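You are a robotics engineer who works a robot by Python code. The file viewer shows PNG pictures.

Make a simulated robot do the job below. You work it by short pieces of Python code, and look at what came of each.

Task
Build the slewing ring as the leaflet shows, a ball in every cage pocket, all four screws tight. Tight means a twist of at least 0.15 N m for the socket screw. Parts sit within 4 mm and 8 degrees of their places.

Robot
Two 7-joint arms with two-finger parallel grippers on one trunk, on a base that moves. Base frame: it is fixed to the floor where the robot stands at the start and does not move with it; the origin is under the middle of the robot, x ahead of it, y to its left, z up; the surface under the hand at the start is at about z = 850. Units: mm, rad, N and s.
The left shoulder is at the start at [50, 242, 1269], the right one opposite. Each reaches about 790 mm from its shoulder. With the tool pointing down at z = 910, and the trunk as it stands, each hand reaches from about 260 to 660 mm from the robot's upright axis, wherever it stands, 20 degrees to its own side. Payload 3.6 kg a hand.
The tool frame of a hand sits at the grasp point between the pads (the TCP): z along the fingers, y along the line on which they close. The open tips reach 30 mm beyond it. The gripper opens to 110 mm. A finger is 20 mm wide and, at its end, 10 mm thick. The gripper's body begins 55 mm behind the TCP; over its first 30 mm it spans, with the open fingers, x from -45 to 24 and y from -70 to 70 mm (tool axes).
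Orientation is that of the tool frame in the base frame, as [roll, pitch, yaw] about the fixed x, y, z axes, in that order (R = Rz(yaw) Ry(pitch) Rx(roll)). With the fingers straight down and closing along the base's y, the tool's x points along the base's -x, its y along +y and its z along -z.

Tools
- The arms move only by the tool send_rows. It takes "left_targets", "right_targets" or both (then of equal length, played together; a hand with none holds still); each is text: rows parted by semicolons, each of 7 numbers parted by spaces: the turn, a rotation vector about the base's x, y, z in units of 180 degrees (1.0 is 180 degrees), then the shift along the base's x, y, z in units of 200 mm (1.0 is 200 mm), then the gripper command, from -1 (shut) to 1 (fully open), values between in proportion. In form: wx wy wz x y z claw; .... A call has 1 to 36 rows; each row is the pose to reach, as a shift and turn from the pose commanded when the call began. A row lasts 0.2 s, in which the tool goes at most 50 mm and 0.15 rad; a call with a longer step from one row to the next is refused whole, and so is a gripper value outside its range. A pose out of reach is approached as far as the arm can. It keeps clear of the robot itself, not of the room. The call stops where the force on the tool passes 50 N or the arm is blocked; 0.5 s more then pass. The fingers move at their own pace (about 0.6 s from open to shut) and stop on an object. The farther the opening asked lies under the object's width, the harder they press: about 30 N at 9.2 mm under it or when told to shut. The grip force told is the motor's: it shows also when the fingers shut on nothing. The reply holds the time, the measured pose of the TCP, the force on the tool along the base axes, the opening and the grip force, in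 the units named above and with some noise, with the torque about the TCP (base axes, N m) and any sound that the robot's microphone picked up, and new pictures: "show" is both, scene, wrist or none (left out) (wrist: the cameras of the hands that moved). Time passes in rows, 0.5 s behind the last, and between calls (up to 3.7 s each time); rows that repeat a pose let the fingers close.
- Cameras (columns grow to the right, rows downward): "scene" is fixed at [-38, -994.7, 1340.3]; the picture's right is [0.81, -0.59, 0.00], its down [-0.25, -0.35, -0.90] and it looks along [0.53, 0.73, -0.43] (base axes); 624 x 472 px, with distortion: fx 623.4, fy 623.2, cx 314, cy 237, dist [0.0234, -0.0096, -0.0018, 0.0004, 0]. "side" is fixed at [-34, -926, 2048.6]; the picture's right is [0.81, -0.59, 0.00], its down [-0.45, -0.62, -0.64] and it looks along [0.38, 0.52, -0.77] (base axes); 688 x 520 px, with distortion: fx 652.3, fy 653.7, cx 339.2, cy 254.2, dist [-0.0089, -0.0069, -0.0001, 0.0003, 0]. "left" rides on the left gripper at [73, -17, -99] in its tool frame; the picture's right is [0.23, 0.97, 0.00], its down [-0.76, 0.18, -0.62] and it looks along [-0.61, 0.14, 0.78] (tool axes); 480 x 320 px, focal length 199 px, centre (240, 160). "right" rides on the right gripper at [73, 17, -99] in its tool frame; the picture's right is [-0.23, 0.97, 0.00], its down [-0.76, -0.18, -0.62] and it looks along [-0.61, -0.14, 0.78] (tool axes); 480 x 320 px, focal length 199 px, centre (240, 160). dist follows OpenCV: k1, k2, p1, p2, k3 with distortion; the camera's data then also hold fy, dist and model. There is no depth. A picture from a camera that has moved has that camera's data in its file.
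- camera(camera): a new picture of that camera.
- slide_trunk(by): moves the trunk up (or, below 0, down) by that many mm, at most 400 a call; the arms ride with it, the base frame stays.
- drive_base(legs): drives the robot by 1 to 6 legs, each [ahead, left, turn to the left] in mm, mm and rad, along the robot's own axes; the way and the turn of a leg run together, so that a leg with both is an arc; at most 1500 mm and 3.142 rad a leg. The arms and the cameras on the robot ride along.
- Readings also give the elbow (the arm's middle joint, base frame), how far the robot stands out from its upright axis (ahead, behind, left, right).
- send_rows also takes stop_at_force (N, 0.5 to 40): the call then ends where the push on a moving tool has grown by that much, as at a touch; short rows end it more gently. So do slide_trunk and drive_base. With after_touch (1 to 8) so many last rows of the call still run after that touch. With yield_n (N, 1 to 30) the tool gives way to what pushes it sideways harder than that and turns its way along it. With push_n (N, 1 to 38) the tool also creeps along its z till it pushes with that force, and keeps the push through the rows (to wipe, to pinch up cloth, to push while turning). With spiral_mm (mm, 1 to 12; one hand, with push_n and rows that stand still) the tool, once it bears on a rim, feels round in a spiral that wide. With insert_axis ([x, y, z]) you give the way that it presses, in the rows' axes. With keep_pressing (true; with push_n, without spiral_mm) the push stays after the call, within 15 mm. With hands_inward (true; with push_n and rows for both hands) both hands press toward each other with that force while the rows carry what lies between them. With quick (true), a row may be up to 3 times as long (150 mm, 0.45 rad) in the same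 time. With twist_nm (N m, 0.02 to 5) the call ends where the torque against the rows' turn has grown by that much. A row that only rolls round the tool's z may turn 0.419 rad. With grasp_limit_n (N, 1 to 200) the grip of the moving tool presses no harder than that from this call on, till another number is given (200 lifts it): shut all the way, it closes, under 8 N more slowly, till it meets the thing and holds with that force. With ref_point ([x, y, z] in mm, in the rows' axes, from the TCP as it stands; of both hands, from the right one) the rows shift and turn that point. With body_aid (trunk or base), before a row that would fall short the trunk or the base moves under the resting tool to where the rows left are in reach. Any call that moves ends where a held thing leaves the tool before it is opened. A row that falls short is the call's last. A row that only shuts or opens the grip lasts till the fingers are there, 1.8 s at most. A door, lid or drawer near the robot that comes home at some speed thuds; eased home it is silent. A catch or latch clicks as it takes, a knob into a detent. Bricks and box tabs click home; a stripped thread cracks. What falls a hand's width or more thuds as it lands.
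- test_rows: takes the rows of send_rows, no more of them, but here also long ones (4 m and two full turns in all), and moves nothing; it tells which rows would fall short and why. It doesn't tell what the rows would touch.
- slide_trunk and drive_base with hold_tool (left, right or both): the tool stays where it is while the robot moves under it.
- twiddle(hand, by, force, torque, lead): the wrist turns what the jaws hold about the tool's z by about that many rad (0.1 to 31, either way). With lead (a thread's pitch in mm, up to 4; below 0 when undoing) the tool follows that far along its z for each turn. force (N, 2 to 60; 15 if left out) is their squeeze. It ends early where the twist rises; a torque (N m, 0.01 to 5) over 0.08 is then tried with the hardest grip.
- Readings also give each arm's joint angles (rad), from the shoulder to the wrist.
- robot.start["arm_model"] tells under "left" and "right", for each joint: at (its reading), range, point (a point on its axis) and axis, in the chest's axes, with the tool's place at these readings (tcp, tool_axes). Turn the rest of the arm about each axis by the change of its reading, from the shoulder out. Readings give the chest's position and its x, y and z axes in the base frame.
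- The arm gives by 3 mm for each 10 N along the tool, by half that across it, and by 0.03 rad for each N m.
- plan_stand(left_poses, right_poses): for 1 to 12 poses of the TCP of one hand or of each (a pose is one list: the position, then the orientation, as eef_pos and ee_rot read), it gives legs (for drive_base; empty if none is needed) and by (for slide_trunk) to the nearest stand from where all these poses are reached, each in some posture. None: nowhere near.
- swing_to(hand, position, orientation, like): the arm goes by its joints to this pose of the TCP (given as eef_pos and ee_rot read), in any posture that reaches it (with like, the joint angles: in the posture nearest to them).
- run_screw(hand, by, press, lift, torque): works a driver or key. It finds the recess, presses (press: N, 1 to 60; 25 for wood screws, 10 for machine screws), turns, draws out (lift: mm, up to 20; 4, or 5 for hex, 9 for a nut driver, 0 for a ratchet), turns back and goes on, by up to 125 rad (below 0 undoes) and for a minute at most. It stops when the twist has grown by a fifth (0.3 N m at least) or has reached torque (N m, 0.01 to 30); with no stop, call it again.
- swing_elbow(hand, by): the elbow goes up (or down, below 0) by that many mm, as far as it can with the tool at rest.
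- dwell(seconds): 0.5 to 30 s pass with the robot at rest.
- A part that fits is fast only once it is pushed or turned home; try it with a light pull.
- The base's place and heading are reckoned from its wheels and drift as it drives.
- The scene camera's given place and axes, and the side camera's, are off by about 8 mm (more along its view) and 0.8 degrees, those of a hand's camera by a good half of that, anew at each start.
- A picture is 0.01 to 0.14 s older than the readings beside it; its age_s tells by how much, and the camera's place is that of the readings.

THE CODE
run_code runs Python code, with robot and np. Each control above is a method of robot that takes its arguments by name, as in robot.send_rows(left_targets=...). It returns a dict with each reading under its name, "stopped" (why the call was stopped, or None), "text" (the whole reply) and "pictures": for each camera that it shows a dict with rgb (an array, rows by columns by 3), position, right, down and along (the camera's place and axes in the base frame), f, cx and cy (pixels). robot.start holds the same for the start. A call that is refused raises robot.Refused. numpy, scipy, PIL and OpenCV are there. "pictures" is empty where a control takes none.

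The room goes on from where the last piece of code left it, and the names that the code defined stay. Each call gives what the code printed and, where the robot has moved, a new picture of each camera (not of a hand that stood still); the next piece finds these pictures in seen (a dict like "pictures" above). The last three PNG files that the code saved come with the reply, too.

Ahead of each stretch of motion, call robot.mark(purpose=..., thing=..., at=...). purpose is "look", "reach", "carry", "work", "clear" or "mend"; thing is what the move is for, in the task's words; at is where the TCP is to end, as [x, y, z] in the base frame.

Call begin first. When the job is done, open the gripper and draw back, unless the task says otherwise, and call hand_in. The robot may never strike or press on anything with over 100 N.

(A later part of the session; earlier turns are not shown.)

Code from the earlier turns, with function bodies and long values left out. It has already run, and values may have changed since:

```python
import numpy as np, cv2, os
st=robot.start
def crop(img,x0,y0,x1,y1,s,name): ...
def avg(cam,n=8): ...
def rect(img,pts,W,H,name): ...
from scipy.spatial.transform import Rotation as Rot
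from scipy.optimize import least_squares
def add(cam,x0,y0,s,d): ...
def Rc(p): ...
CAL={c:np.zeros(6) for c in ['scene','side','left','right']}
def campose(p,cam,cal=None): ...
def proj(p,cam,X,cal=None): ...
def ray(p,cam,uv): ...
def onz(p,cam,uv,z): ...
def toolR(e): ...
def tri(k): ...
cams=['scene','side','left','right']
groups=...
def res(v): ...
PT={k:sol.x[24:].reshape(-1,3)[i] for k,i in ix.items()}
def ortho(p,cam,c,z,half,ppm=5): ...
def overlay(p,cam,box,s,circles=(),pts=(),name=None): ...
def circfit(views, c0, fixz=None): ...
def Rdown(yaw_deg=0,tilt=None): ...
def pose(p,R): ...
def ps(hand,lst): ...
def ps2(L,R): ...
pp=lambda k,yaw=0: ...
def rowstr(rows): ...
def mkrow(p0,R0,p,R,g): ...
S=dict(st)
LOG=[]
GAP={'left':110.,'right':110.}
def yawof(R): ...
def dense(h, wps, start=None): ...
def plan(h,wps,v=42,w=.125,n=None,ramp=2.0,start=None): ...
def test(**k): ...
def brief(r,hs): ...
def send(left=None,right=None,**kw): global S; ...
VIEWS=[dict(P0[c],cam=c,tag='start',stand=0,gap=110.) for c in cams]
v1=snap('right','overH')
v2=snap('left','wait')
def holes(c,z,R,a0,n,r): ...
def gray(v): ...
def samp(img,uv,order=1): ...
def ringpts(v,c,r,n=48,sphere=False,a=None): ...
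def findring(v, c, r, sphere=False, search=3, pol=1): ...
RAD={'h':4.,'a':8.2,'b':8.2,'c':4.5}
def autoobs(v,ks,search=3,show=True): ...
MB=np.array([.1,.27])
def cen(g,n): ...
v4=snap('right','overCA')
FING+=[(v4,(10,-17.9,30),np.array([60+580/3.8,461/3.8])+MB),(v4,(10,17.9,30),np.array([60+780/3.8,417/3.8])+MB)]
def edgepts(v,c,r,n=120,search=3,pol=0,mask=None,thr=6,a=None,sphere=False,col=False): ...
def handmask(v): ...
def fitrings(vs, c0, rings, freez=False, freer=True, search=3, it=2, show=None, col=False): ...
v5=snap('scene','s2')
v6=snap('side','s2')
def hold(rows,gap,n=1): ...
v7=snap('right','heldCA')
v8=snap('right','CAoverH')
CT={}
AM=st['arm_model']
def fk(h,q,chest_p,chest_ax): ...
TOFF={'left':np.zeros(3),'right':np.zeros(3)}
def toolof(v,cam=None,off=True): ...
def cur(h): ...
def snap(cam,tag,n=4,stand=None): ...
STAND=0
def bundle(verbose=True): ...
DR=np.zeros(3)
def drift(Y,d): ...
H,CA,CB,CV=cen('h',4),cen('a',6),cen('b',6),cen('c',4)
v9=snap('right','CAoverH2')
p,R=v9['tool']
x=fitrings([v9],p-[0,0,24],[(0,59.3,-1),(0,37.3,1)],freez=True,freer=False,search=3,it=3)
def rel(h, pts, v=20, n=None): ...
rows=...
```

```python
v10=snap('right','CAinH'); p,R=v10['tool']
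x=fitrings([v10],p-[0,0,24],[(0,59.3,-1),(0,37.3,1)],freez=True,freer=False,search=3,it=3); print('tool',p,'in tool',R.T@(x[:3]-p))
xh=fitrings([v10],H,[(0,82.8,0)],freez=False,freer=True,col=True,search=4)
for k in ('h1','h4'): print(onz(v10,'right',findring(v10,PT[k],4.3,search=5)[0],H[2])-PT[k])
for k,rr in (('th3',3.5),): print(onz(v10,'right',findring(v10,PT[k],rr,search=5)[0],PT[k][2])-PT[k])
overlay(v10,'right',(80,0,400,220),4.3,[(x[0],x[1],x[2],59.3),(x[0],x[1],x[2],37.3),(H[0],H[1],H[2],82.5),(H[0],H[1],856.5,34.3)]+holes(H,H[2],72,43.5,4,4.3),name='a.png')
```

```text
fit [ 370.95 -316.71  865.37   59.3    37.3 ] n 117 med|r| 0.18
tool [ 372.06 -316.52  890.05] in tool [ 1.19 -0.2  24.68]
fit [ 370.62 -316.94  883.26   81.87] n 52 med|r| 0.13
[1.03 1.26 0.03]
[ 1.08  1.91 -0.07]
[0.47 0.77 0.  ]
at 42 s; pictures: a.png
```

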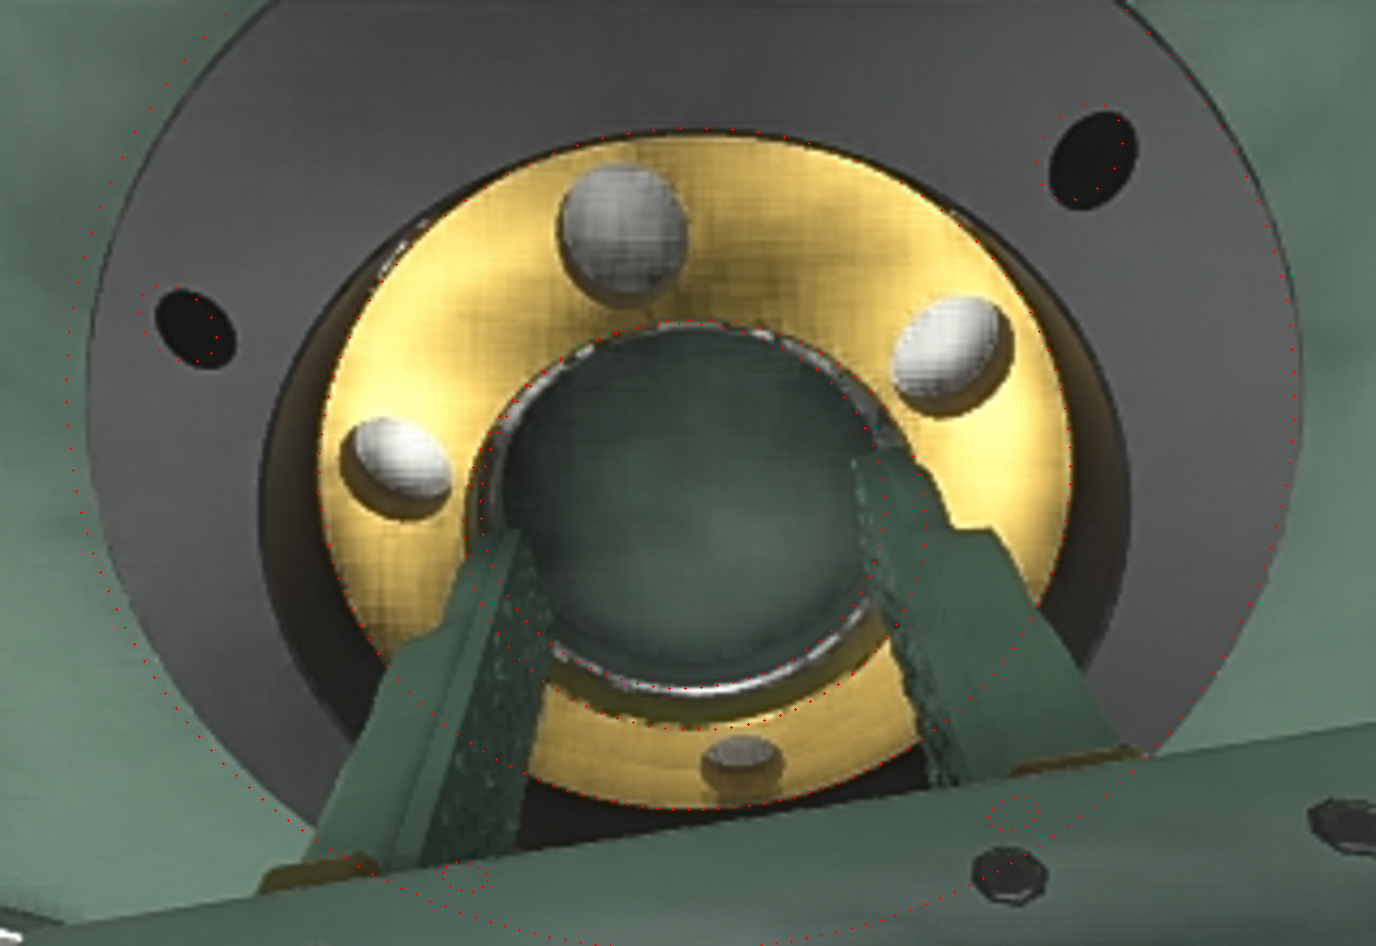

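```python
def vispos(v,ks=None,rot=False):
    ks=ks or list(v['obs']); X=np.array([PT[k] for k in ks]); uv=np.array([v['obs'][k] for k in ks])
    s=least_squares(lambda t:(proj(v,v['cam'],X-t)-uv).ravel(),np.zeros(3),loss='soft_l1',f_scale=.3)
    return s.x,s.fun.std()
autoobs(v10,'h1 h4 th3'.split(),5); autoobs(v7,'Tb Tc Te Tf th2'.split())
cum=[(0,0,0),(17.5,196.7,-164.6),(15.85,527.45,-282.2),(15.54,527.31,-283.9),(37.04,140.71,-281.5),(37.79,141.71,-315)]
for v,c in zip([VIEWS[3],v1,v4,v7,v8,v10],cum):
    d,sd=vispos(v); print(v['tag'],'reported-cmd',v['tool'][0]-c,'visual-cmd',v['tool'][0]+d-c,round(sd,2),'yaw %.2f'%yawof(v['tool'][1]),np.degrees(v['tool'][1][:2,2]))
v11=snap('scene','s3')
for v in (v5,v11):
    print([ (findring(v,PT[k],4.3)[0]) for k in ('h3','h4','h1')])
```

```text
h1 [2.71 1.96 1.11] 7.3 | h4 [4.69 1.36 1.11] 7.5 | th3 [0.76 0.3  1.19] 10.4 | 
Tb [0.68 0.14 1.04] 4.3 | Tc [0.26 0.35 1.03] 5.0 | Te [-0.57  0.32  1.01] 3.7 | Tf [0.41 0.16 1.02] 5.5 | th2 [0.11 0.44 1.16] 10.4 | 
start reported-cmd [ 333.17 -460.4  1204.91] visual-cmd [ 333.81 -460.11 1205.84] 0.24 yaw 0.12 [-0.01 -0.14]
overH reported-cmd [ 333.17 -459.51 1204.81] visual-cmd [ 333.13 -459.92 1204.16] 0.26 yaw 11.84 [-0.05 -0.09]
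overCA reported-cmd [ 333.02 -459.24 1205.01] visual-cmd [ 333.17 -459.2  1205.3 ] 0.15 yaw 30.24 [-0.07  0.04]
heldCA reported-cmd [ 334.01 -458.87 1204.32] visual-cmd [ 334.37 -459.65 1203.5 ] 0.27 yaw 29.72 [-0.12  0.1 ]
CAoverH reported-cmd [ 333.87 -460.36 1204.82] visual-cmd [ 333.71 -460.29 1204.32] 0.15 yaw 1.94 [0.15 0.11]
CAinH reported-cmd [ 334.27 -458.23 1205.05] visual-cmd [ 333.1  -459.77 1205.74] 0.02 yaw 1.87 [0.16 0.12]
[array([300.91, 291.95]), array([238.97, 315.  ]), array([203.71, 284.15])]
[array([300.91, 291.95]), array([238.94, 315.03]), array([203.66, 284.16])]
at 45 s; pictures: none, as the robot has not moved
```

```python
c0=np.array([333.4,-459.8,1204.8])
def setpose(v,p,R):
    cam=v['cam']; v['_R']=R@CT[cam][1]; v['position']=p-R@TOFF[cam]+R@CT[cam][0]; v['tool']=toolof(v)
for v,c in zip([VIEWS[3],v1,v4,v7,v8,v10],cum):
    p,R=v['tool']; q=c0+c
    if v is v10: q[2]=p[2]
    setpose(v,.35*p+.65*q,R)
bundle(False)
H,CA,CB,CV=cen('h',4),cen('a',6),cen('b',6),cen('c',4); print(H,CB,CV,PT['L4'],PT['Ta'],TOFF,CAL['right'][3:])
p,R=v10['tool']; d,_=vispos(v10); print(p,d)
xc=fitrings([v10],p-[0,0,24],[(0,59.3,-1),(0,37.3,1)],freez=True,freer=False,search=3,it=3)
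ang=[]
for a in (0,120,180,240):
    c=xc[:3]+48*np.array([np.cos(np.radians(a)),np.sin(np.radians(a)),0]); uv,xx,s=findring(v10,c,8.4,pol=1); w=onz(v10,'right',uv,xc[2])-xc[:3]
    print(a,xx,s,np.linalg.norm(w[:2]),np.degrees(np.arctan2(w[1],w[0]))%360)
rep=cur
CMD={'right':[np.array([371.2,-318.1,889.8]),Rot.from_rotvec(np.radians([.1,-.1,0])).as_matrix()@Rdown(1.8)]}
print(np.degrees(CMD['right'][1][:2,2]))
pl=np.array([490,250,1060.])-st['left_eef_pos']+VIEWS[2]['tool'][0]
print('left',pl,v2['tool'][0],rep('left')[0])
CMD['left']=[(pl+rep('left')[0])/2,Rdown(0)]
def cur(h): return CMD[h][0].copy(),CMD[h][1].copy()
def send(left=None,right=None,**kw):
    global S
    k={h:r for h,r in (('left',left),('right',right)) if r is not None}
    n=max(len(r) for r in k.values())
    k={h:list(r)+[r[-1]]*(n-len(r)) for h,r in k.items()}
    r=robot.send_rows(**{h+'_targets':rowstr(x) for h,x in k.items()},**kw)
    S=r; LOG.append(r)
    for h in k:
        l=np.array(k[h][-1]); GAP[h]=(l[6]+1)*55
        CMD[h]=[CMD[h][0]+l[3:6]*200,Rot.from_rotvec(l[:3]*np.pi).as_matrix()@CMD[h][1]]
    brief(r,k); return r
def brief(r,hs):
    for h in hs:
        p,R=rep(h); c,Rc_=cur(h)
        print(h,'t=%.1f'%r['clock'],'cmd',c,'yaw %.1f'%yawof(Rc_),'| rep-cmd',p-c,np.degrees(Rot.from_matrix(R@Rc_.T).as_rotvec()),'gap',r[h+'_finger_gap'],'grip',r[h+'_grasp_force'],'F',r[h+'_wrist_force'],'M',r[h+'_moment'],'q',r[h+'_joint angles'])
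    if r['stopped']: print('STOPPED',r['stopped'])
    t=[l for l in r['text'].strip().split('\n') if not any(l.startswith(a) for a in ('left_','right_','clock','trunk','robot x','stands','chest','left joints','right joints','stopped'))]
    if t: print('   ',t)
snap0=snap
def snap(cam,tag,n=3,w=.65):
    v=snap0(cam,tag,n)
    if cam in CMD:
        p,R=v['tool']; c,Rc_=cur(cam); v['rep']=(p,R); v['cmd']=(c,Rc_)
        setpose(v,(1-w)*p+w*c,Rot.from_rotvec(.5*Rot.from_matrix(Rc_@R.T).as_rotvec()).as_matrix()@R)
    return v
```

```text
[ 371.21 -318.32  883.24] [506.55  68.03 868.33] [709.39   6.13 870.04] [ 327.79 -453.32  855.22] [ 316.92 -106.72  862.2 ] {'left': array([0.17, 0.13, 0.49]), 'right': array([-0.49, -0.43, -0.53])} [-2.13  2.4   2.98]
[ 371.94 -317.54  890.11] [-0.35 -0.18  0.47]
fit [ 370.93 -317.74  865.27   59.3    37.3 ] n 121 med|r| 0.23
0 [ 0.46 -0.23  0.99] 4.495148658752441 47.809893079935314 0.5096884242274772
120 [ 0.32 -0.7   0.99] 6.004347801208496 48.35780693476985 120.27850407764771
180 [-0.7  -0.24  1.02] 4.489173889160156 48.19214391530434 180.42049971121492
240 [-0.31  0.38  1.  ] 6.570883274078369 48.162521152162356 240.39424055084436
[0.1 0.1]
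left [ 488.43  250.68 1059.26] [ 490.39  250.13 1060.54] [ 490.4   249.94 1060.64]
at 47 s; pictures: none, as the robot has not moved
```

```python
C1=np.array([370.7,-318.0,865.4]); A1=0.4
def fw(y): return np.array([np.cos(np.radians(y)),np.sin(np.radians(y)),0])
robot.mark(purpose="clear",thing="first cage",at=[371,-318,925])
r=send(right=[[0,0,0,0,0,0,42/55-1]])
b=PT['L4'].copy(); tgt=b-3.5*fw(-30)+[0,0,25.5]
robot.mark(purpose="reach",thing="ball",at=[float(a) for a in tgt])
p,R=cur('right')
Rr=plan('right',[((p[0],p[1],940),None,34,22),((tgt[0],tgt[1],940),-30,32,25),(tgt+[0,0,22],-30,32)],v=38)
print(test(right=Rr))
r=send(right=Rr)
v12=snap('right','overL4')
uv,xx,s=findring(v12,b,8,True,4,pol=0); print(xx,s,onz(v12,'right',uv,b[2])-b)
overlay(v12,'right',(0,0,480,240),3,[],[PT[k] for k in PT],name='a.png')
```

```text
right t=48.2 cmd [ 371.2 -318.1  889.8] yaw 1.8 | rep-cmd [-0.07  0.74  0.5 ] [-0.07 -0.04 -0.07] gap 41.5 grip 0.1 F [0.1, 0.5, 0.7] M [0.04, -0.04, -0.02] q [0.419, 0.953, -0.66, 1.972, 1.571, -1.936, 1.295]
every row is in reach
right t=50.5 cmd [ 324.75 -451.57  902.72] yaw -30.0 | rep-cmd [-0.93  1.05  1.68] [-0.1  -0.29 -0.  ] gap 31.7 grip 0.1 F [-0.2, -0.1, 0.6] M [0.0, 0.02, -0.03] q [0.113, 1.429, -0.515, 1.946, 1.632, -1.395, 1.401]
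[-3.58 -0.14  0.93] 3.4827780723571777 [-2.07 -2.03  0.  ]
at 50 s; pictures: scene, right, side, a.png
```

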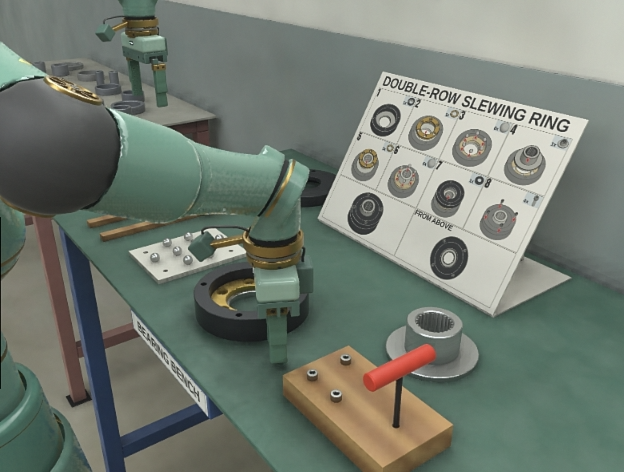

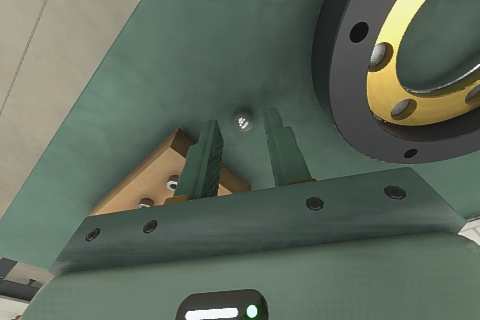

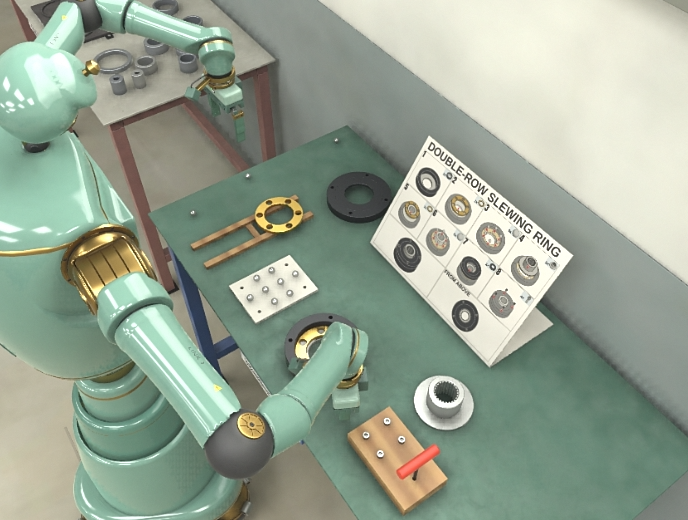

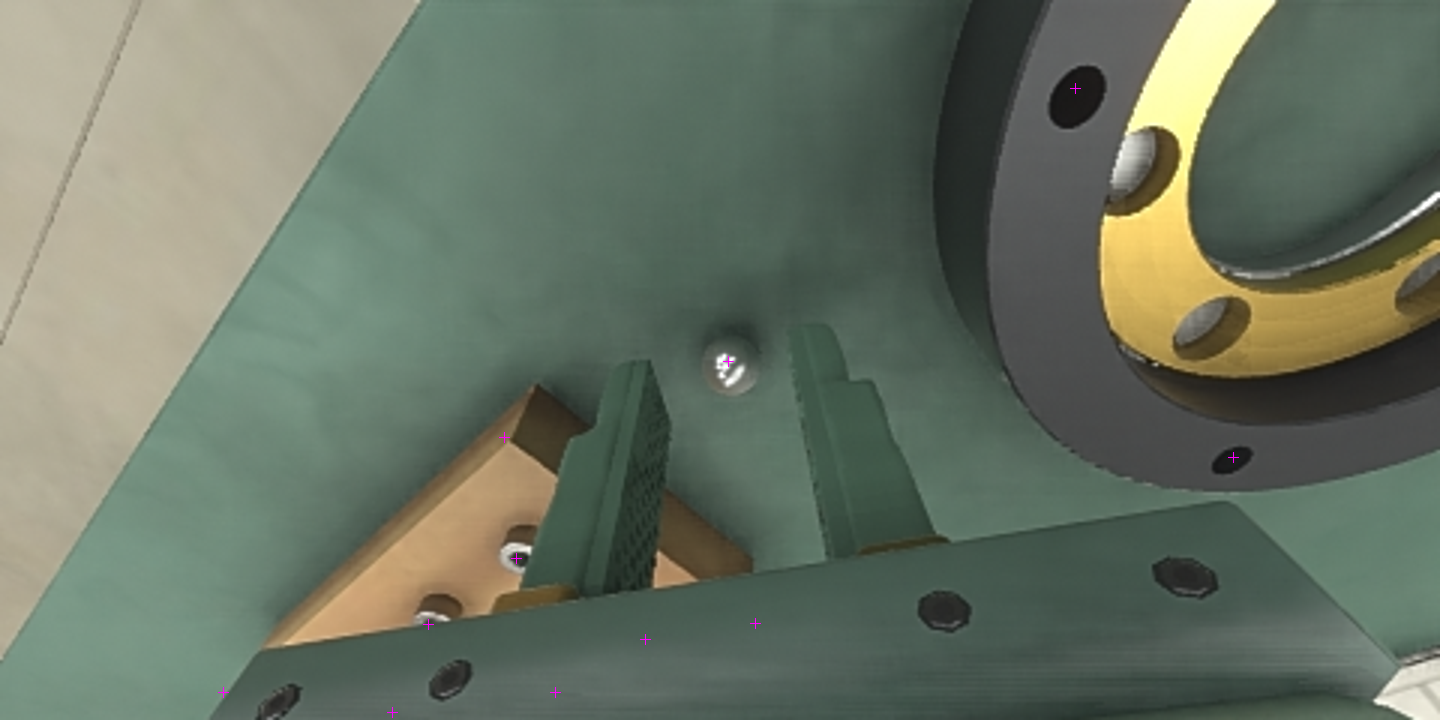

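```python
def findball(v,c,search=4,r=8):
    w=dict(v); f=v['f32']; sat=(f[...,1]-f[...,0])/(f.mean(2)+8)*300; w['_g']=np.ascontiguousarray(np.clip(sat,10,None))
    return findring(w,c,r,True,search,pol=1)
uv,xx,s=findball(v12,b); print(xx,s,onz(v12,'right',uv,b[2])-b)
autoobs(v12,['h3','h4'],4); v12['obs']['L4']=uv; v12['obs']['k1']=np.array([509/3,440/3])+MB
d,sd=vispos(v12); print('vis-cmd',v12['tool'][0]+d-cur('right')[0],sd)
for v in (v1,v8,v10,VIEWS[3],v5,v6):
    uv,xx,s=findball(v,PT['L4']); print(v['tag'],xx,s); v.setdefault('obs',{})['L4']=uv
for v in (v5,v6): autoobs(v,['h1','h2','h3','h4'])
for v,ks in ((v4,['L1']),(v7,['L1']),(v2,['L2']),(VIEWS[2],['L1','L2','L3']),(VIEWS[0],['L1','L2','L3']),(VIEWS[1],['L1','L2','L3'])):
    for k in ks:
        uv,xx,s=findball(v,PT[k],2); print(v['tag'],k,xx,s,uv-v['obs'].get(k,uv)); 
        if abs(xx[2]-1)<.15: v['obs'][k]=uv
bundle()
H=cen('h',4);print(H,PT['L4'])
d,sd=vispos(v12); print('vis-cmd',v12['tool'][0]+d-cur('right')[0],sd)
```

```text
[0.85 1.57 0.99] 3.6077377796173096 [ 1.51 -0.45  0.  ]
h3 [-0.59  1.    1.08] 6.4 | h4 [0.64 2.95 1.1 ] 7.7 | 
vis-cmd [-1.88  0.65  0.99] 0.23085795660213107
overH [-0.65  0.58  0.97] 4.374610900878906
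CAoverH [-1.12  0.8   0.99] 3.1014838218688965
CAinH [-0.83  1.83  0.88] 3.6364331245422363
start [-0.43 -0.15  0.92] 4.841587543487549
s2 [ 0.73 -0.39  0.93] 4.6632490158081055
s2 [ 0.4  -0.46  0.86] 4.803649425506592
h1 [-0.02  0.    1.03] 6.4 | h2 [-0.17  0.02  1.07] 6.0 | h3 [0.04 0.06 1.09] 6.2 | h4 [-0.02  0.04  1.05] 6.8 | 
h1 [ 0.02 -0.07  0.99] 7.4 | h2 [ 0.05 -0.03  1.03] 7.7 | h3 [-0.07 -0.3   1.03] 7.6 | h4 [-0.14 -0.21  1.01] 7.7 | 
overCA L1 [-0.65  0.45  0.95] 4.375707626342773 [-0.2  0.5]
heldCA L1 [0.23 0.84 0.95] 4.233555793762207 [0. 0.]
wait L2 [-0.13  0.29  0.93] 4.847792625427246 [ 0.07 -0.03]
start L1 [-0.42  0.22  0.89] 4.9877166748046875 [-0.31  0.33]
start L2 [-0.12  0.2   0.88] 5.409562110900879 [-0.39 -0.27]
start L3 [-0.1   0.17  0.74] 5.693721771240234 [ 0.   -0.04]
start L1 [ 0.25 -0.97  0.79] 4.873056411743164 [ 0.23 -1.03]
start L2 [ 0.13 -0.51  0.85] 3.7299952507019043 [ 0.3  -0.46]
start L3 [-0.35 -0.61  0.54] 4.706723690032959 [-0.42 -0.46]
start L1 [ 0.41 -0.14  0.82] 4.991268634796143 [ 0.31 -0.22]
start L2 [-0.19 -0.21  0.77] 5.034527778625488 [-0.02 -0.56]
start L3 [-0.29 -0.16  0.74] 5.169946193695068 [-0.09 -0.47]
scene [-0.34  1.38  0.63] [-0.7  -3.1   4.74] sd [0.04 0.06 0.05] [1.   1.14 1.1 ]
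side [ 0.09 -0.25 -0.09] [4.15 4.49 1.83] sd [0.07 0.08 0.07] [2.01 1.91 1.55]
left [-0.15 -0.09  0.14] [-1.66 -3.78 -4.54] sd [0.09 0.07 0.08] [0.79 0.86 0.95]
right [-0.09  0.16 -0.08] [-3.34  2.45  3.3 ] sd [0.07 0.05 0.06] [0.59 0.7  0.91]
TOFF {'left': array([-0.08, -0.61,  0.35]), 'right': array([-0.54, -1.49, -0.46])} DR [0. 0.] 8.314875283142992e-17
left start mean [0.01 0.15] sd [0.12 0.14] [-0.03  0.01 -0.02] [ 0.02  0.08 -0.01]
right start mean [0.   0.39] sd [0.21 0.31] [-0.02 -0.02  0.08] [-0.01  0.43 -0.14]
right overH mean [-0.31 -0.24] sd [0.33 0.16] [-0.   -0.01 -0.04] [-0.13 -0.44  0.46]
left wait mean [-0.1  -0.29] sd [0.06 0.06] [ 0.03 -0.01  0.03] [-0.09 -0.13  0.01]
right overCA mean [-0.19  0.03] sd [0.57 0.21] [ 0.02 -0.   -0.04] [ 0.25  0.24 -0.73]
right heldCA mean [ 0.21 -0.11] sd [0.33 0.16] [ 0.01  0.02 -0.01] [-0.1  -0.11  0.24]
right CAoverH mean [-0.08  0.64] sd [0.95 0.34] [-0.01 -0.04  0.04] [ 0.3  -0.01  0.98]
right CAinH mean [0.07 0.15] sd [0.27 0.35] [-0.    0.02  0.02] [-0.11  0.19 -0.07]
right overL4 mean [-0.09 -0.4 ] sd [0.34 0.46] [-0.    0.02 -0.02] [-0.26 -0.19 -0.46]
[ 371.77 -319.4   882.84] [ 328.66 -454.94  855.46]
vis-cmd [-1.32 -0.43  0.82] 0.20120010928452664
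at 50 s; pictures: none, as the robot has not moved
```

```python
CMD['right'][0]=v12['tool'][0]+d
b=onz(v12,'right',v12['obs']['L4'],PT['L4'][2]-d[2])+d; print(b)
C1=H+np.array([-.4,.3,-17.8]); print(C1)
tgt=b-3.5*fw(-30)+[0,0,25.7]
Rr=plan('right',[(tgt,None,26)],v=15); Rr=hold(Rr,10)
r=send(right=Rr)
v13=snap('right','gripL4'); crop(v13['rgb'],180,80,310,170,9,'a.png')
def pocket(C,a): return C+48*fw(a)
if 11<r['right_finger_gap']<18:
    pk=pocket(C1,300+A1); yw=-60+A1; t2=pk-3.5*fw(yw)+[0,0,31.7]
    robot.mark(purpose="carry",thing="ball",at=[float(a) for a in t2])
    p,R=cur('right')
    Rr=plan('right',[((p[0],p[1],940),None,10,25),((t2[0],t2[1],940),yw,10,14),((t2[0],t2[1],920),yw,10)],v=36)
    print(test(right=Rr)); r=send(right=Rr)
    v14=snap('right','overP300')
    overlay(v14,'right',(80,0,420,220),4,holes(C1,C1[2],48,A1,6,8.4)+holes(H,H[2],72,43.5,4,4.3),name='b.png')
```

```text
[ 328.28 -454.63  855.46]
[ 371.37 -319.1   865.04]
right t=52.3 cmd [ 325.25 -452.88  881.16] yaw -30.0 | rep-cmd [ 0.74 -0.12 -0.75] [-0.03 -0.13  0.03] gap 14.6 grip 14.3 F [-0.5, -0.3, 0.0] M [-0.02, 0.0, 0.0] q [0.089, 1.33, -0.485, 1.874, 1.581, -1.428, 1.37]
every row is in reach
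right t=54.5 cmd [ 393.89 -357.49  920.  ] yaw -59.6 | rep-cmd [ 1.14 -0.64 -0.21] [-0.33 -0.   -0.19] gap 14.6 grip 14.5 F [0.5, 0.2, 0.5] M [0.01, 0.0, -0.01] q [0.518, 1.025, -0.654, 1.885, 1.682, -1.937, 2.272]
at 54 s; pictures: scene, right, side, a.png, b.png
```

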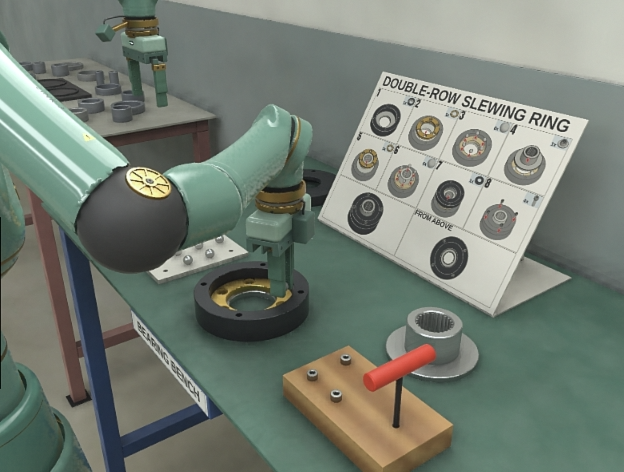

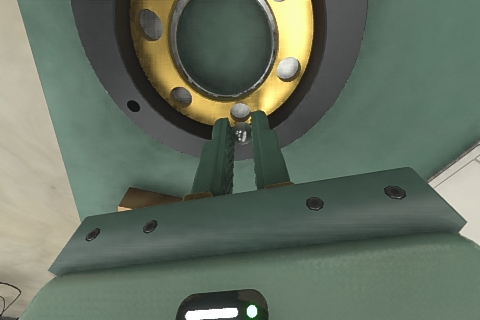

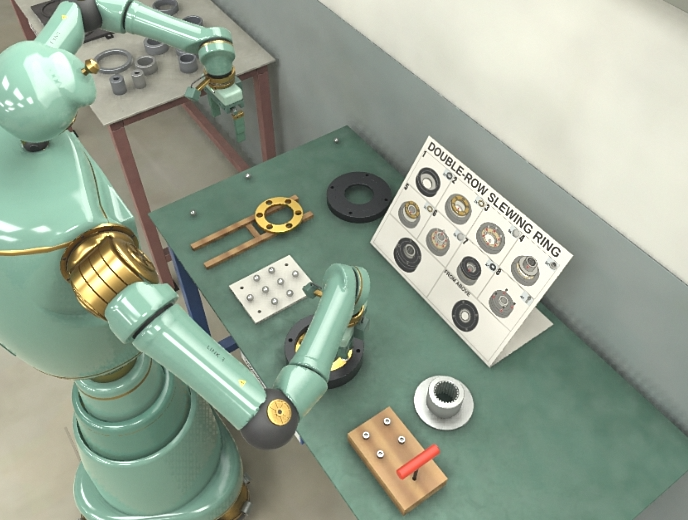

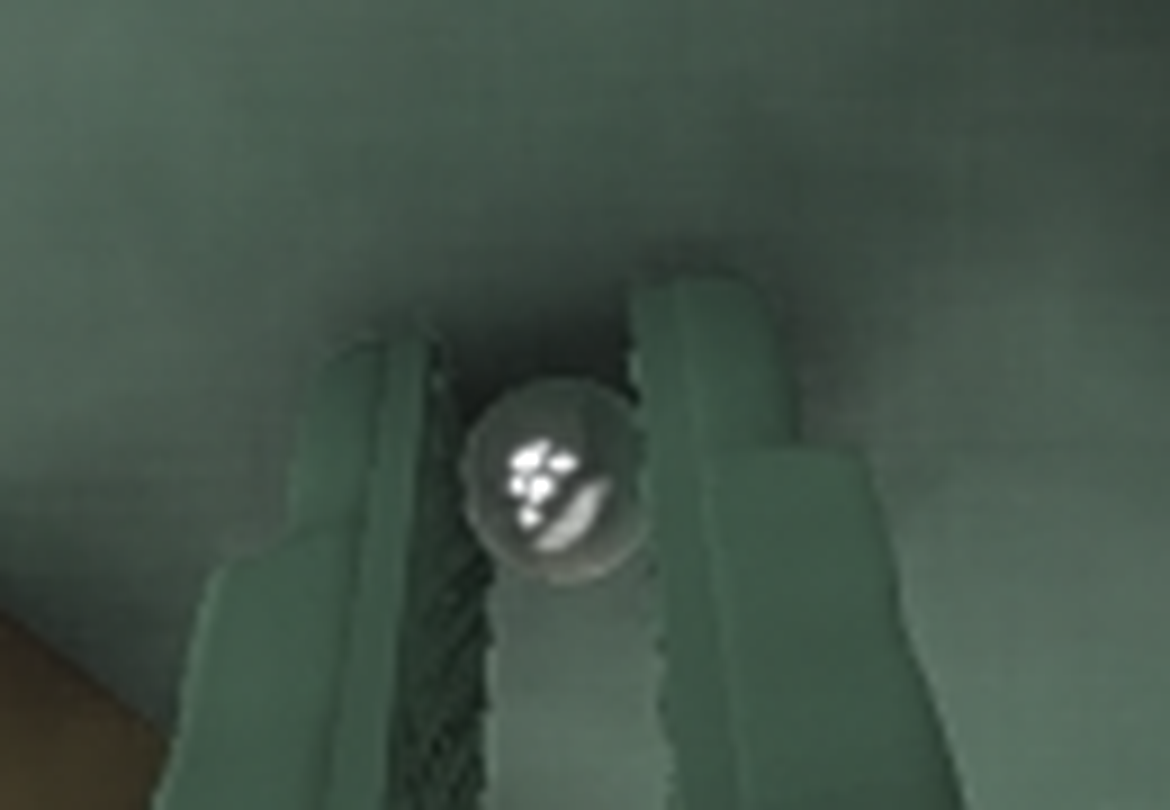

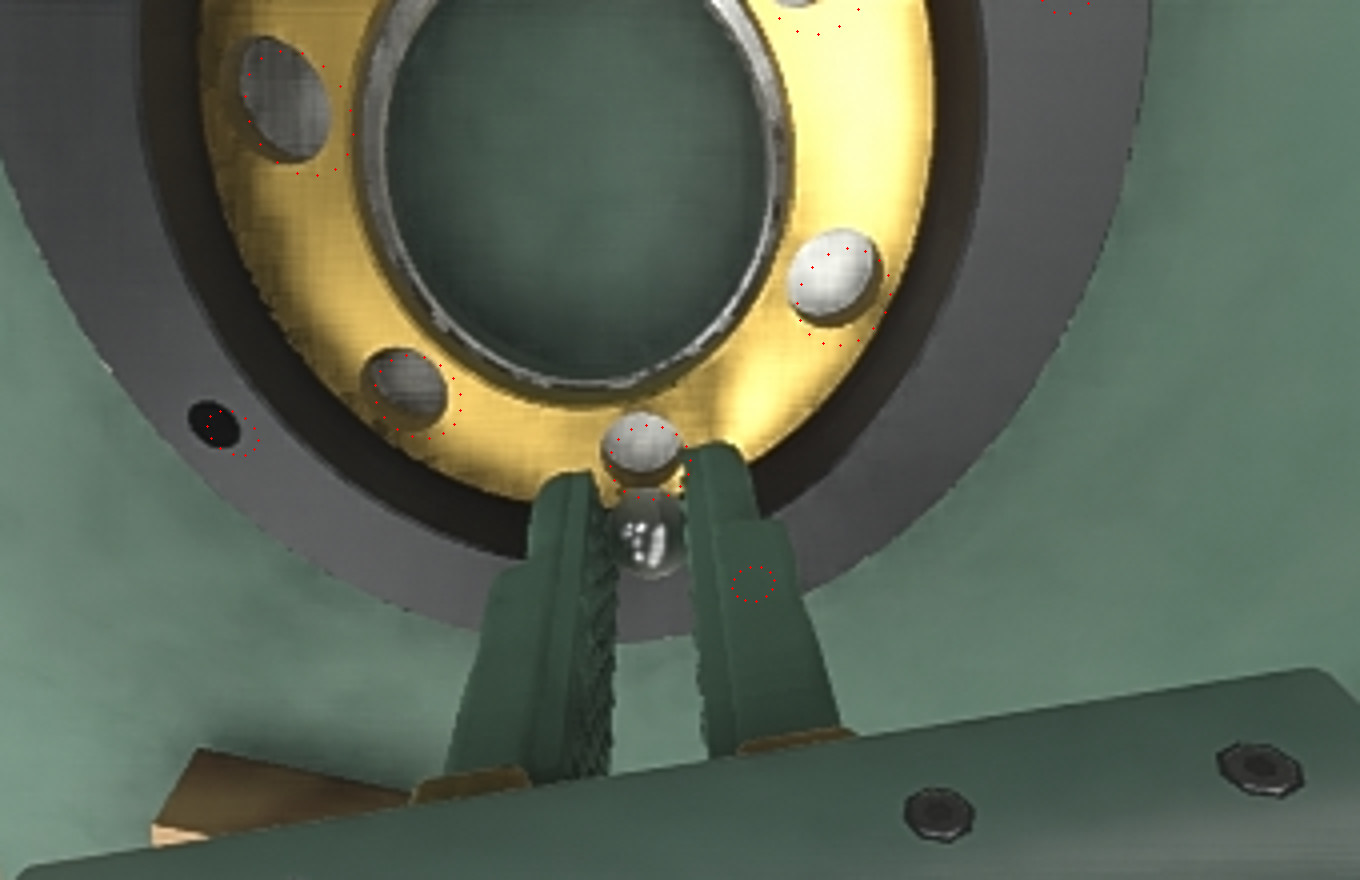

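```python
for i in range(6): PT['p%d'%i]=pocket(C1,A1+60*i)
groups.append(['p%d'%i for i in range(6)]); RAD['p']=8.4; RAD['h']=4.35
def bluegray(v):
    w=dict(v); f=v['f32']; w['_g']=np.ascontiguousarray(f.mean(2)*.5+(f[...,0]-f[...,2])*1.0); return w
def pocketobs(v,ids,search=6,show=True,pre='p'):
    v.setdefault('obs',{}); w=bluegray(v)
    for i in ids:
        uv,x,s=findring(w,PT[pre+'%d'%i],8.4,False,search,pol=1); v['obs'][pre+'%d'%i]=uv
        if show: print(i,x,round(s,1),end=' | ')
    if show: print()
pocketobs(v14,[0,3,4,5]); autoobs(v14,['h4'],7)
pocketobs(v10,[0,2,3,4]); pocketobs(v12,[4])
autoobs(v13,['h4','h3'],5)
for v in (v12,v13,v14): setpose(v,*[(toolof(dict(cam='right',_R=v['rep'][1]@CT['right'][1],position=v['rep'][0]+v['rep'][1]@(CT['right'][0]-(np.array([-0.49,-0.43,-0.53]) if v is v12 else TOFF['right'])))))][0])
for v in (v12,v13,v14):
    d,sd=vispos(v); print(v['tag'],'vis-rep',d,sd,'vis-cmd',v['tool'][0]+d-v['cmd'][0])
bundle()
H=cen('h',4); print(H,np.mean([PT['p%d'%i] for i in (0,3)],0))
for v in (v12,v13,v14):
    d,sd=vispos(v); print(v['tag'],'vis-rep',d,sd,'vis-cmd',v['tool'][0]+d-v['cmd'][0])
```

```text
0 [-2.38 -4.62  1.04] 7.4 | 3 [-5.43 -3.11  1.01] 5.0 | 4 [-3.32 -2.16  1.01] 6.6 | 5 [-2.08 -2.36  0.99] 5.2 | 
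h4 [-4.75 -2.03  1.03] 7.4 | 
0 [ 0.04 -0.83  0.94] 5.2 | 2 [ 0.67 -0.88  1.01] 8.2 | 3 [ 0.16 -1.06  1.02] 6.4 | 4 [-0.11 -0.57  1.01] 8.0 | 
4 [1.64 0.98 0.99] 5.7 | 
h4 [ 0.84 -3.6   1.07] 7.3 | h3 [ 1.07 -0.37  1.04] 6.2 | 
overL4 vis-rep [-0.   -0.54 -0.93] 0.5482891708321561 vis-cmd [-1.41 -0.43  0.69]
gripL4 vis-rep [ 1.21 -0.12 -0.72] 0.009768160030564198 vis-cmd [ 1.95 -0.24 -1.47]
overP300 vis-rep [ 2.03 -0.92 -0.85] 0.6413776949570997 vis-cmd [ 3.16 -1.56 -1.07]
scene [-0.36  1.35  0.6 ] [-1.62 -4.28  6.14] sd [0.04 0.05 0.05] [0.84 1.1  0.99]
side [ 0.07 -0.26 -0.13] [3.03 3.21 3.27] sd [0.07 0.08 0.06] [1.93 1.84 1.49]
left [-0.15 -0.08  0.1 ] [-0.51 -4.   -4.92] sd [0.09 0.07 0.07] [0.62 0.84 0.9 ]
right [-0.1   0.15 -0.14] [-1.98  2.21  2.98] sd [0.06 0.05 0.05] [0.33 0.66 0.83]
TOFF {'left': array([0.32, 0.23, 0.44]), 'right': array([-0.51, -0.21, -0.5 ])} DR [-0. -0.] 1.445682107228482e-18
left start mean [0.08 0.22] sd [0.11 0.16] [-0.03  0.02 -0.03] [0.11 0.12 0.04]
right start mean [0.24 0.27] sd [0.27 0.3 ] [-0.01  0.01  0.1 ] [ 0.08  0.35 -0.29]
right overH mean [-0.16 -0.25] sd [0.22 0.13] [-0.    0.   -0.03] [-0.09 -0.37  0.24]
left wait mean [-0.15 -0.41] sd [0.07 0.07] [ 0.03 -0.02  0.03] [-0.08 -0.2  -0.05]
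right overCA mean [-0.38  0.17] sd [0.64 0.2 ] [ 0.02 -0.01 -0.04] [ 0.16  0.37 -0.81]
right heldCA mean [-0.    0.02] sd [0.28 0.15] [ 0.01  0.01 -0.02] [-0.19 -0.01  0.16]
right CAoverH mean [0.06 0.38] sd [0.54 0.24] [-0.01 -0.03  0.05] [ 0.28 -0.01  0.53]
right CAinH mean [0.14 0.11] sd [0.62 0.42] [-0.02  0.04 -0.  ] [-0.11  0.22 -0.53]
right overL4 mean [-1.31 -0.95] sd [0.34 0.4 ] [ 0.01 -0.01 -0.04] [-0.8  -0.59 -0.02]
right gripL4 mean [0.14 0.08] sd [0.07 0.14] [ 0.  0. -0.] [0.15 0.02 0.11]
right overP300 mean [0.37 0.03] sd [0.34 0.19] [ 0.   -0.    0.02] [ 0.14 -0.03  0.22]
[ 371.3  -317.98  883.47] [ 370.26 -317.11  866.27]
overL4 vis-rep [-0.96 -0.27 -0.43] 0.2472947362175036 vis-cmd [-1.75  0.95  1.23]
gripL4 vis-rep [ 0.21  0.09 -0.15] 0.004393778934376561 vis-cmd [ 1.56  1.09 -0.85]
overP300 vis-rep [ 0.19 -0.08 -0.3 ] 0.251888752820705 vis-cmd [ 2.41 -0.06 -0.48]
at 54 s; pictures: none, as the robot has not moved
```

```python
def intool(v,uv,zt):
    t,d=ray(v,v['cam'],uv); p,R=v['tool']; t=R.T@(t-p); d=R.T@d; return t+d*(zt-t[2])/d[2]
uvb=np.array([180+563/9,80+479/9])+MB
p13=v13['tool'][0]+vispos(v13)[0]; zt=p13[2]-PT['L4'][2]; print(zt,intool(v13,uvb,zt),intool(v13,uvb,25.5))
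uv,x,s=findring(v14,v14['tool'][0]+v14['tool'][1]@intool(v13,uvb,zt),8,True,2,pol=0); print(uv,uvb,x)
C1=np.array([*np.mean([PT['p0'],PT['p3']],0)])
for i in range(6):
    w=PT['p%d'%i]-C1; print(i,PT['p%d'%i],np.linalg.norm(w[:2]),np.degrees(np.arctan2(w[1],w[0]))%360)
print(fitrings([v14],C1,[(0,37.3,1)],col=True), fitrings([v14],H,[(0,61.5,1)],col=True), fitrings([v14],H-[0,0,26.5],[(0,34,1)]))
```

```text
24.233893702932278 [-1.5  -0.01 24.23] [-2.24 -0.16 25.5 ]
[242.53 133.56] [242.66 133.49] [-0.13  0.07  1.02]
0 [ 417.92 -316.18  866.27] 47.66980794789021 1.1119420313789863
1 [ 395.08 -277.37  865.04] 46.852916275329605 58.00995401450501
2 [ 346.13 -276.11  866.33] 47.56886587331852 120.48161921758984
3 [ 322.6  -318.03  866.27] 47.669807947890156 181.111942031379
4 [ 347.24 -359.03  866.47] 47.83343876997928 241.23036282057691
5 [ 395.21 -358.2   866.33] 48.074810722849314 301.2586001048545
fit [ 370.43 -317.22  866.27   36.94] n 84 med|r| 0.29
fit [ 370.61 -317.87  883.47   61.62] n 51 med|r| 0.16
fit [ 370.64 -318.    856.97   33.78] n 93 med|r| 0.11
[ 370.43 -317.22  866.27   36.94] [ 370.61 -317.87  883.47   61.62] [ 370.64 -318.    856.97   33.78]
at 54 s; pictures: none, as the robot has not moved
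```

```python
PT['p1']=C1+48*fw(61)
def ballintool(v,zt,guess):
    p,R=v['tool']; uv,x,s=findring(v,p+R@np.array(guess),8,True,4,pol=0); return intool(v,uv,zt),x,s
d,sd=vispos(v14); CMD['right'][0]=v14['tool'][0]+d
bt=np.array([-1.8,0,24.7]); p,R=cur('right')
t=PT['p5']-.4*fw(301)-R@bt; t[2]=866.3+31.8; print(t-p)
Rr=plan('right',[(np.r_[t[:2],p[2]-7],None,10,4),(t,None,10)],v=12); Rr=hold(Rr,20)
print(len(Rr)); r=send(right=Rr)
v15=snap('right','rel300',w=0); crop(v15['rgb'],150,40,350,190,6,'a.png')
```

```text
[ -2.21   1.24 -21.42]
5
right t=55.9 cmd [ 394.09 -356.31  898.1 ] yaw -59.6 | rep-cmd [-0.23  0.77  0.99] [-0.26 -0.13 -0.17] gap 19.6 grip 0.2 F [-0.5, -0.6, 3.7] M [0.08, -0.03, -0.03] q [0.48, 1.002, -0.66, 1.857, 1.616, -1.881, 2.231]
at 56 s; pictures: scene, right, side, a.png
```

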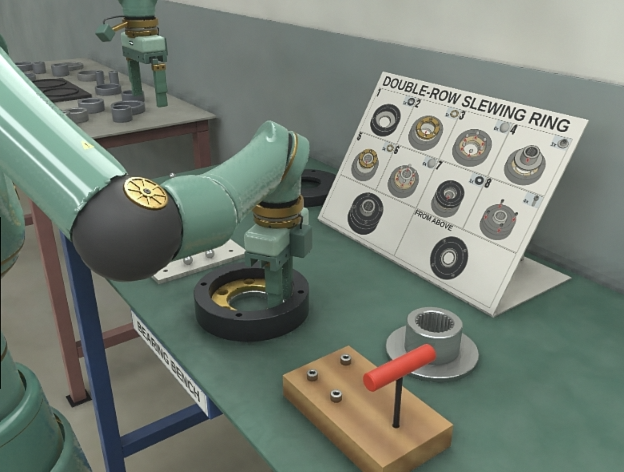

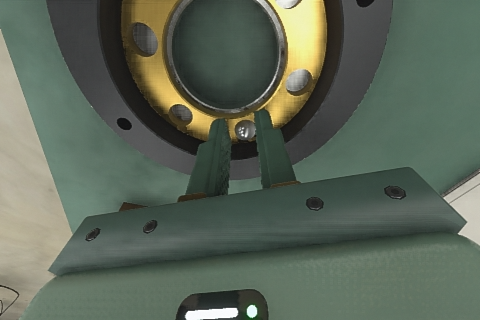

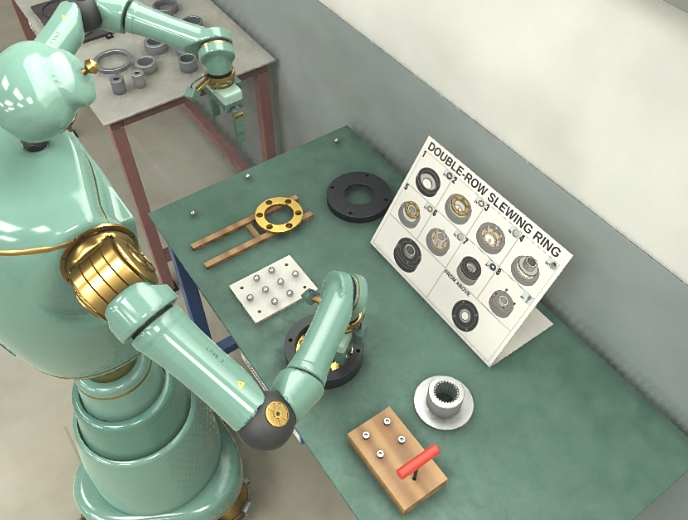

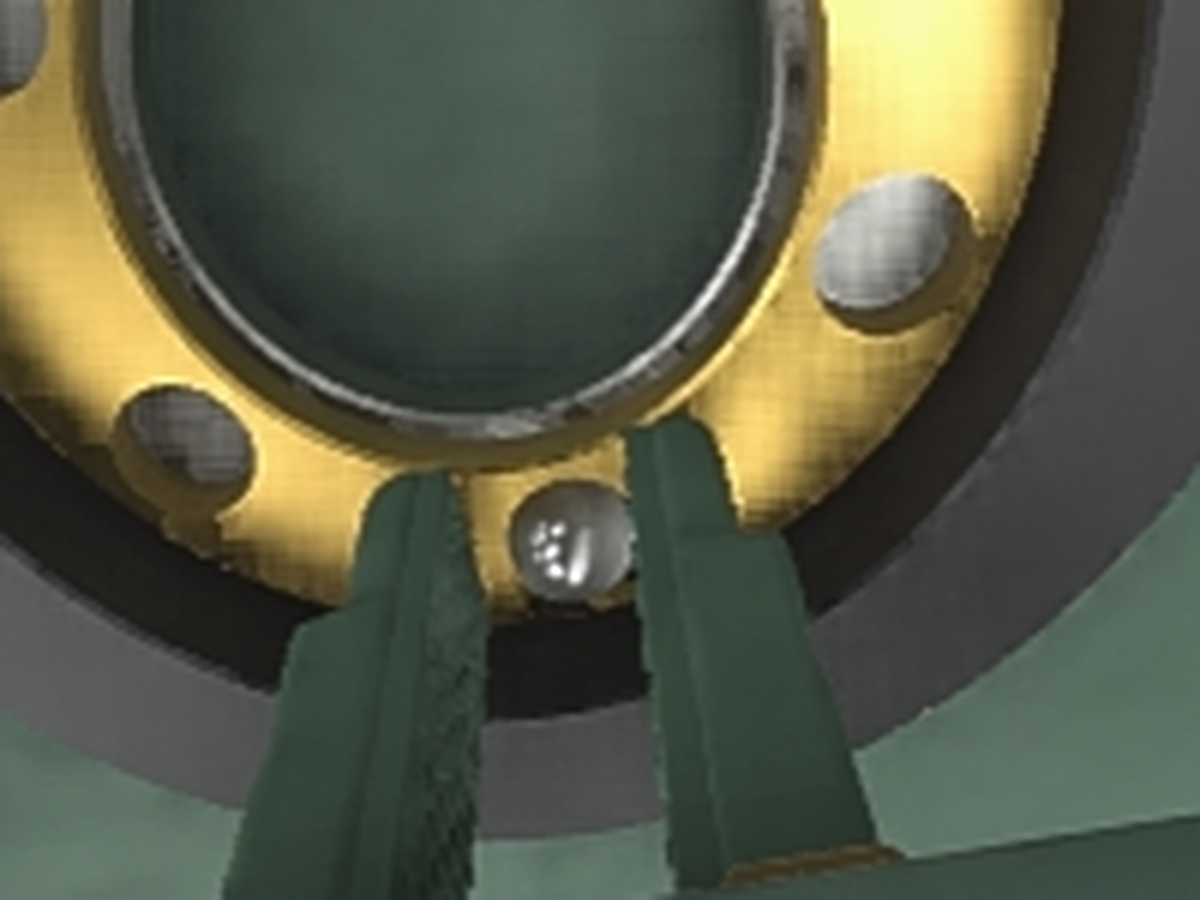

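```python
pocketobs(v15,[0,3,4],4); autoobs(v15,['h4'],4); d,sd=vispos(v15); print('vis',v15['tool'][0]+d,d,sd)
TRAY={k:PT[k].copy() for k in ['Ta','Tb','Tc','Td','Te','Tf','Tg','Th']}
GONE=set(['L4']); FILLED=set([5])
def visible(v,X,m=12):
    uv=proj(v,v['cam'],np.array(X)); R,t=campose(v,v['cam'])
    if (np.array(X)-t)@R[:,2]<30 or not(m<uv[0]<480-m and m<uv[1]<230): return False
    q=uv+np.array([[0,0],[7,0],[-7,0],[0,7],[0,-7]])
    return bool(handmask(v)(q).all())
def W(k): return drift(PT[k],DR) if STAND==1 else PT[k]
def locate(v,feats,search=5,show=True):
    # feats: (name,X,r,kind); gives the shift of the tool against the map
    X=[];U=[];N=[]
    for k,x,r,kind in feats:
        if kind=='pocket': uv,xx,s=findring(bluegray(v),x,r,False,search,pol=1)
        elif kind=='ball': uv,xx,s=findring(v,x,r,True,search,pol=1)
        elif kind=='loose': uv,xx,s=findball(v,x,search)
        else: uv,xx,s=findring(v,x,r,False,search,pol=1)
        if s>3.2 and abs(xx[2]-1)<.25: X.append(x);U.append(uv);N.append(k)
        if show: print(k,np.round(xx,1),round(s,1),end=' | ')
    X=np.array(X);U=np.array(U)
    s=least_squares(lambda t:np.r_[((proj(v,v['cam'],X-t)-U)/.3).ravel(),t/[3,3,.8]],np.zeros(3),loss='cauchy',f_scale=1.5)
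    e=np.linalg.norm(s.fun[:-3].reshape(-1,2),axis=1)*.3
    if show: print('\n  shift',s.x,'res',e)
    v['found']={k:u for k,u,ee in zip(N,U,e) if ee<1}
    return s.x,v['found']
def trayfeats(v):
    f=[(k,W(k),8,'ball') for k in TRAY if k not in GONE]+[('th%d'%i,W('th%d'%i),3.9,'hole') for i in range(1,5)]+[('e'+k,W(k)-[0,0,7.2],3.9,'hole') for k in TRAY if k in GONE]
    return [a for a in f if visible(v,a[1])]
def reach_ball(h,k,yaw,off,zt=940,hover=24,via=()):
    # off: where the ball is to sit along the tool's x
    b=W(k); tgt=b+off*fw(yaw)+[0,0,26.6]
    robot.mark(purpose="reach",thing="ball",at=[float(a) for a in tgt])
    p,R=cur(h)
    rows=plan(h,[((p[0],p[1],p[2]+24),None,GAP[h],8),((p[0],p[1],zt),None,None,18),*via,((tgt[0],tgt[1],zt),yaw,32,25),(tgt+[0,0,hover],yaw,32)],v=40)
    t=test(**{h:rows})
    if t!='every row is in reach': print(t); return None
    send(**{h:rows}); return snap(h,'over'+k,w=.3)
def take_ball(h,v,k,off,d,f):
    CMD[h][0]=v['tool'][0]+d; p,R=cur(h); b=W(k)
    if k in f: b=onz(v,h,f[k],b[2]-d[2])+d
    tgt=b-off*R[:,0]; tgt[2]=b[2]+26.6; print('take',k,b,'shift',tgt-p)
    assert np.linalg.norm((tgt-p)[:2])<6
    r=send(**{h:hold(plan(h,[(np.r_[tgt[:2],p[2]-9],None,30,6),(tgt,None,26)],v=15),10)})
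    GONE.add(k); return 12.5<r[h+'_finger_gap']<17
v=reach_ball('right','Tg',-30,3.5)
d,f=locate(v,trayfeats(v))
overlay(v,'right',(80,0,420,220),4,[],[PT[k]-d for k in PT],name='a.png')
```

```text
0 [ 2.39 -0.75  1.02] 6.7 | 3 [1.96 5.78 0.97] 5.4 | 4 [4.15 2.41 0.93] 6.2 | 
h4 [-0.41  0.42  1.01] 7.5 | 
vis [ 392.36 -355.26  897.85] [-1.5   0.28 -1.24] 2.093629799110955
right t=58.6 cmd [ 358.67 -149.27  913.19] yaw -30.0 | rep-cmd [-0.34 -0.83  1.59] [-0.29 -0.11 -0.24] gap 37.6 grip 0.0 F [0.8, 0.3, 0.0] M [0.0, -0.01, 0.02] q [0.688, 0.602, -1.005, 2.054, 1.677, -2.285, 2.489]
Ta [-3.9  2.7  1. ] 2.2 | Tb [-1.1  2.   1.1] 3.9 | Tc [-0.   1.5  1. ] 4.7 | Td [-2.1 -0.1  1. ] 2.4 | Te [-4.3 -3.6  1. ] 3.6 | Tf [0.4 0.7 1. ] 4.8 | Tg [-4.8 -2.7  1. ] 2.5 | th2 [0.1 0.8 1. ] 10.3 | th4 [1.1 1.7 1. ] 9.0 | 
  shift [-1.25  0.3   0.39] res [1.37 0.13 6.55 0.21 0.3  0.27]
at 59 s; pictures: scene, right, side, a.png
```

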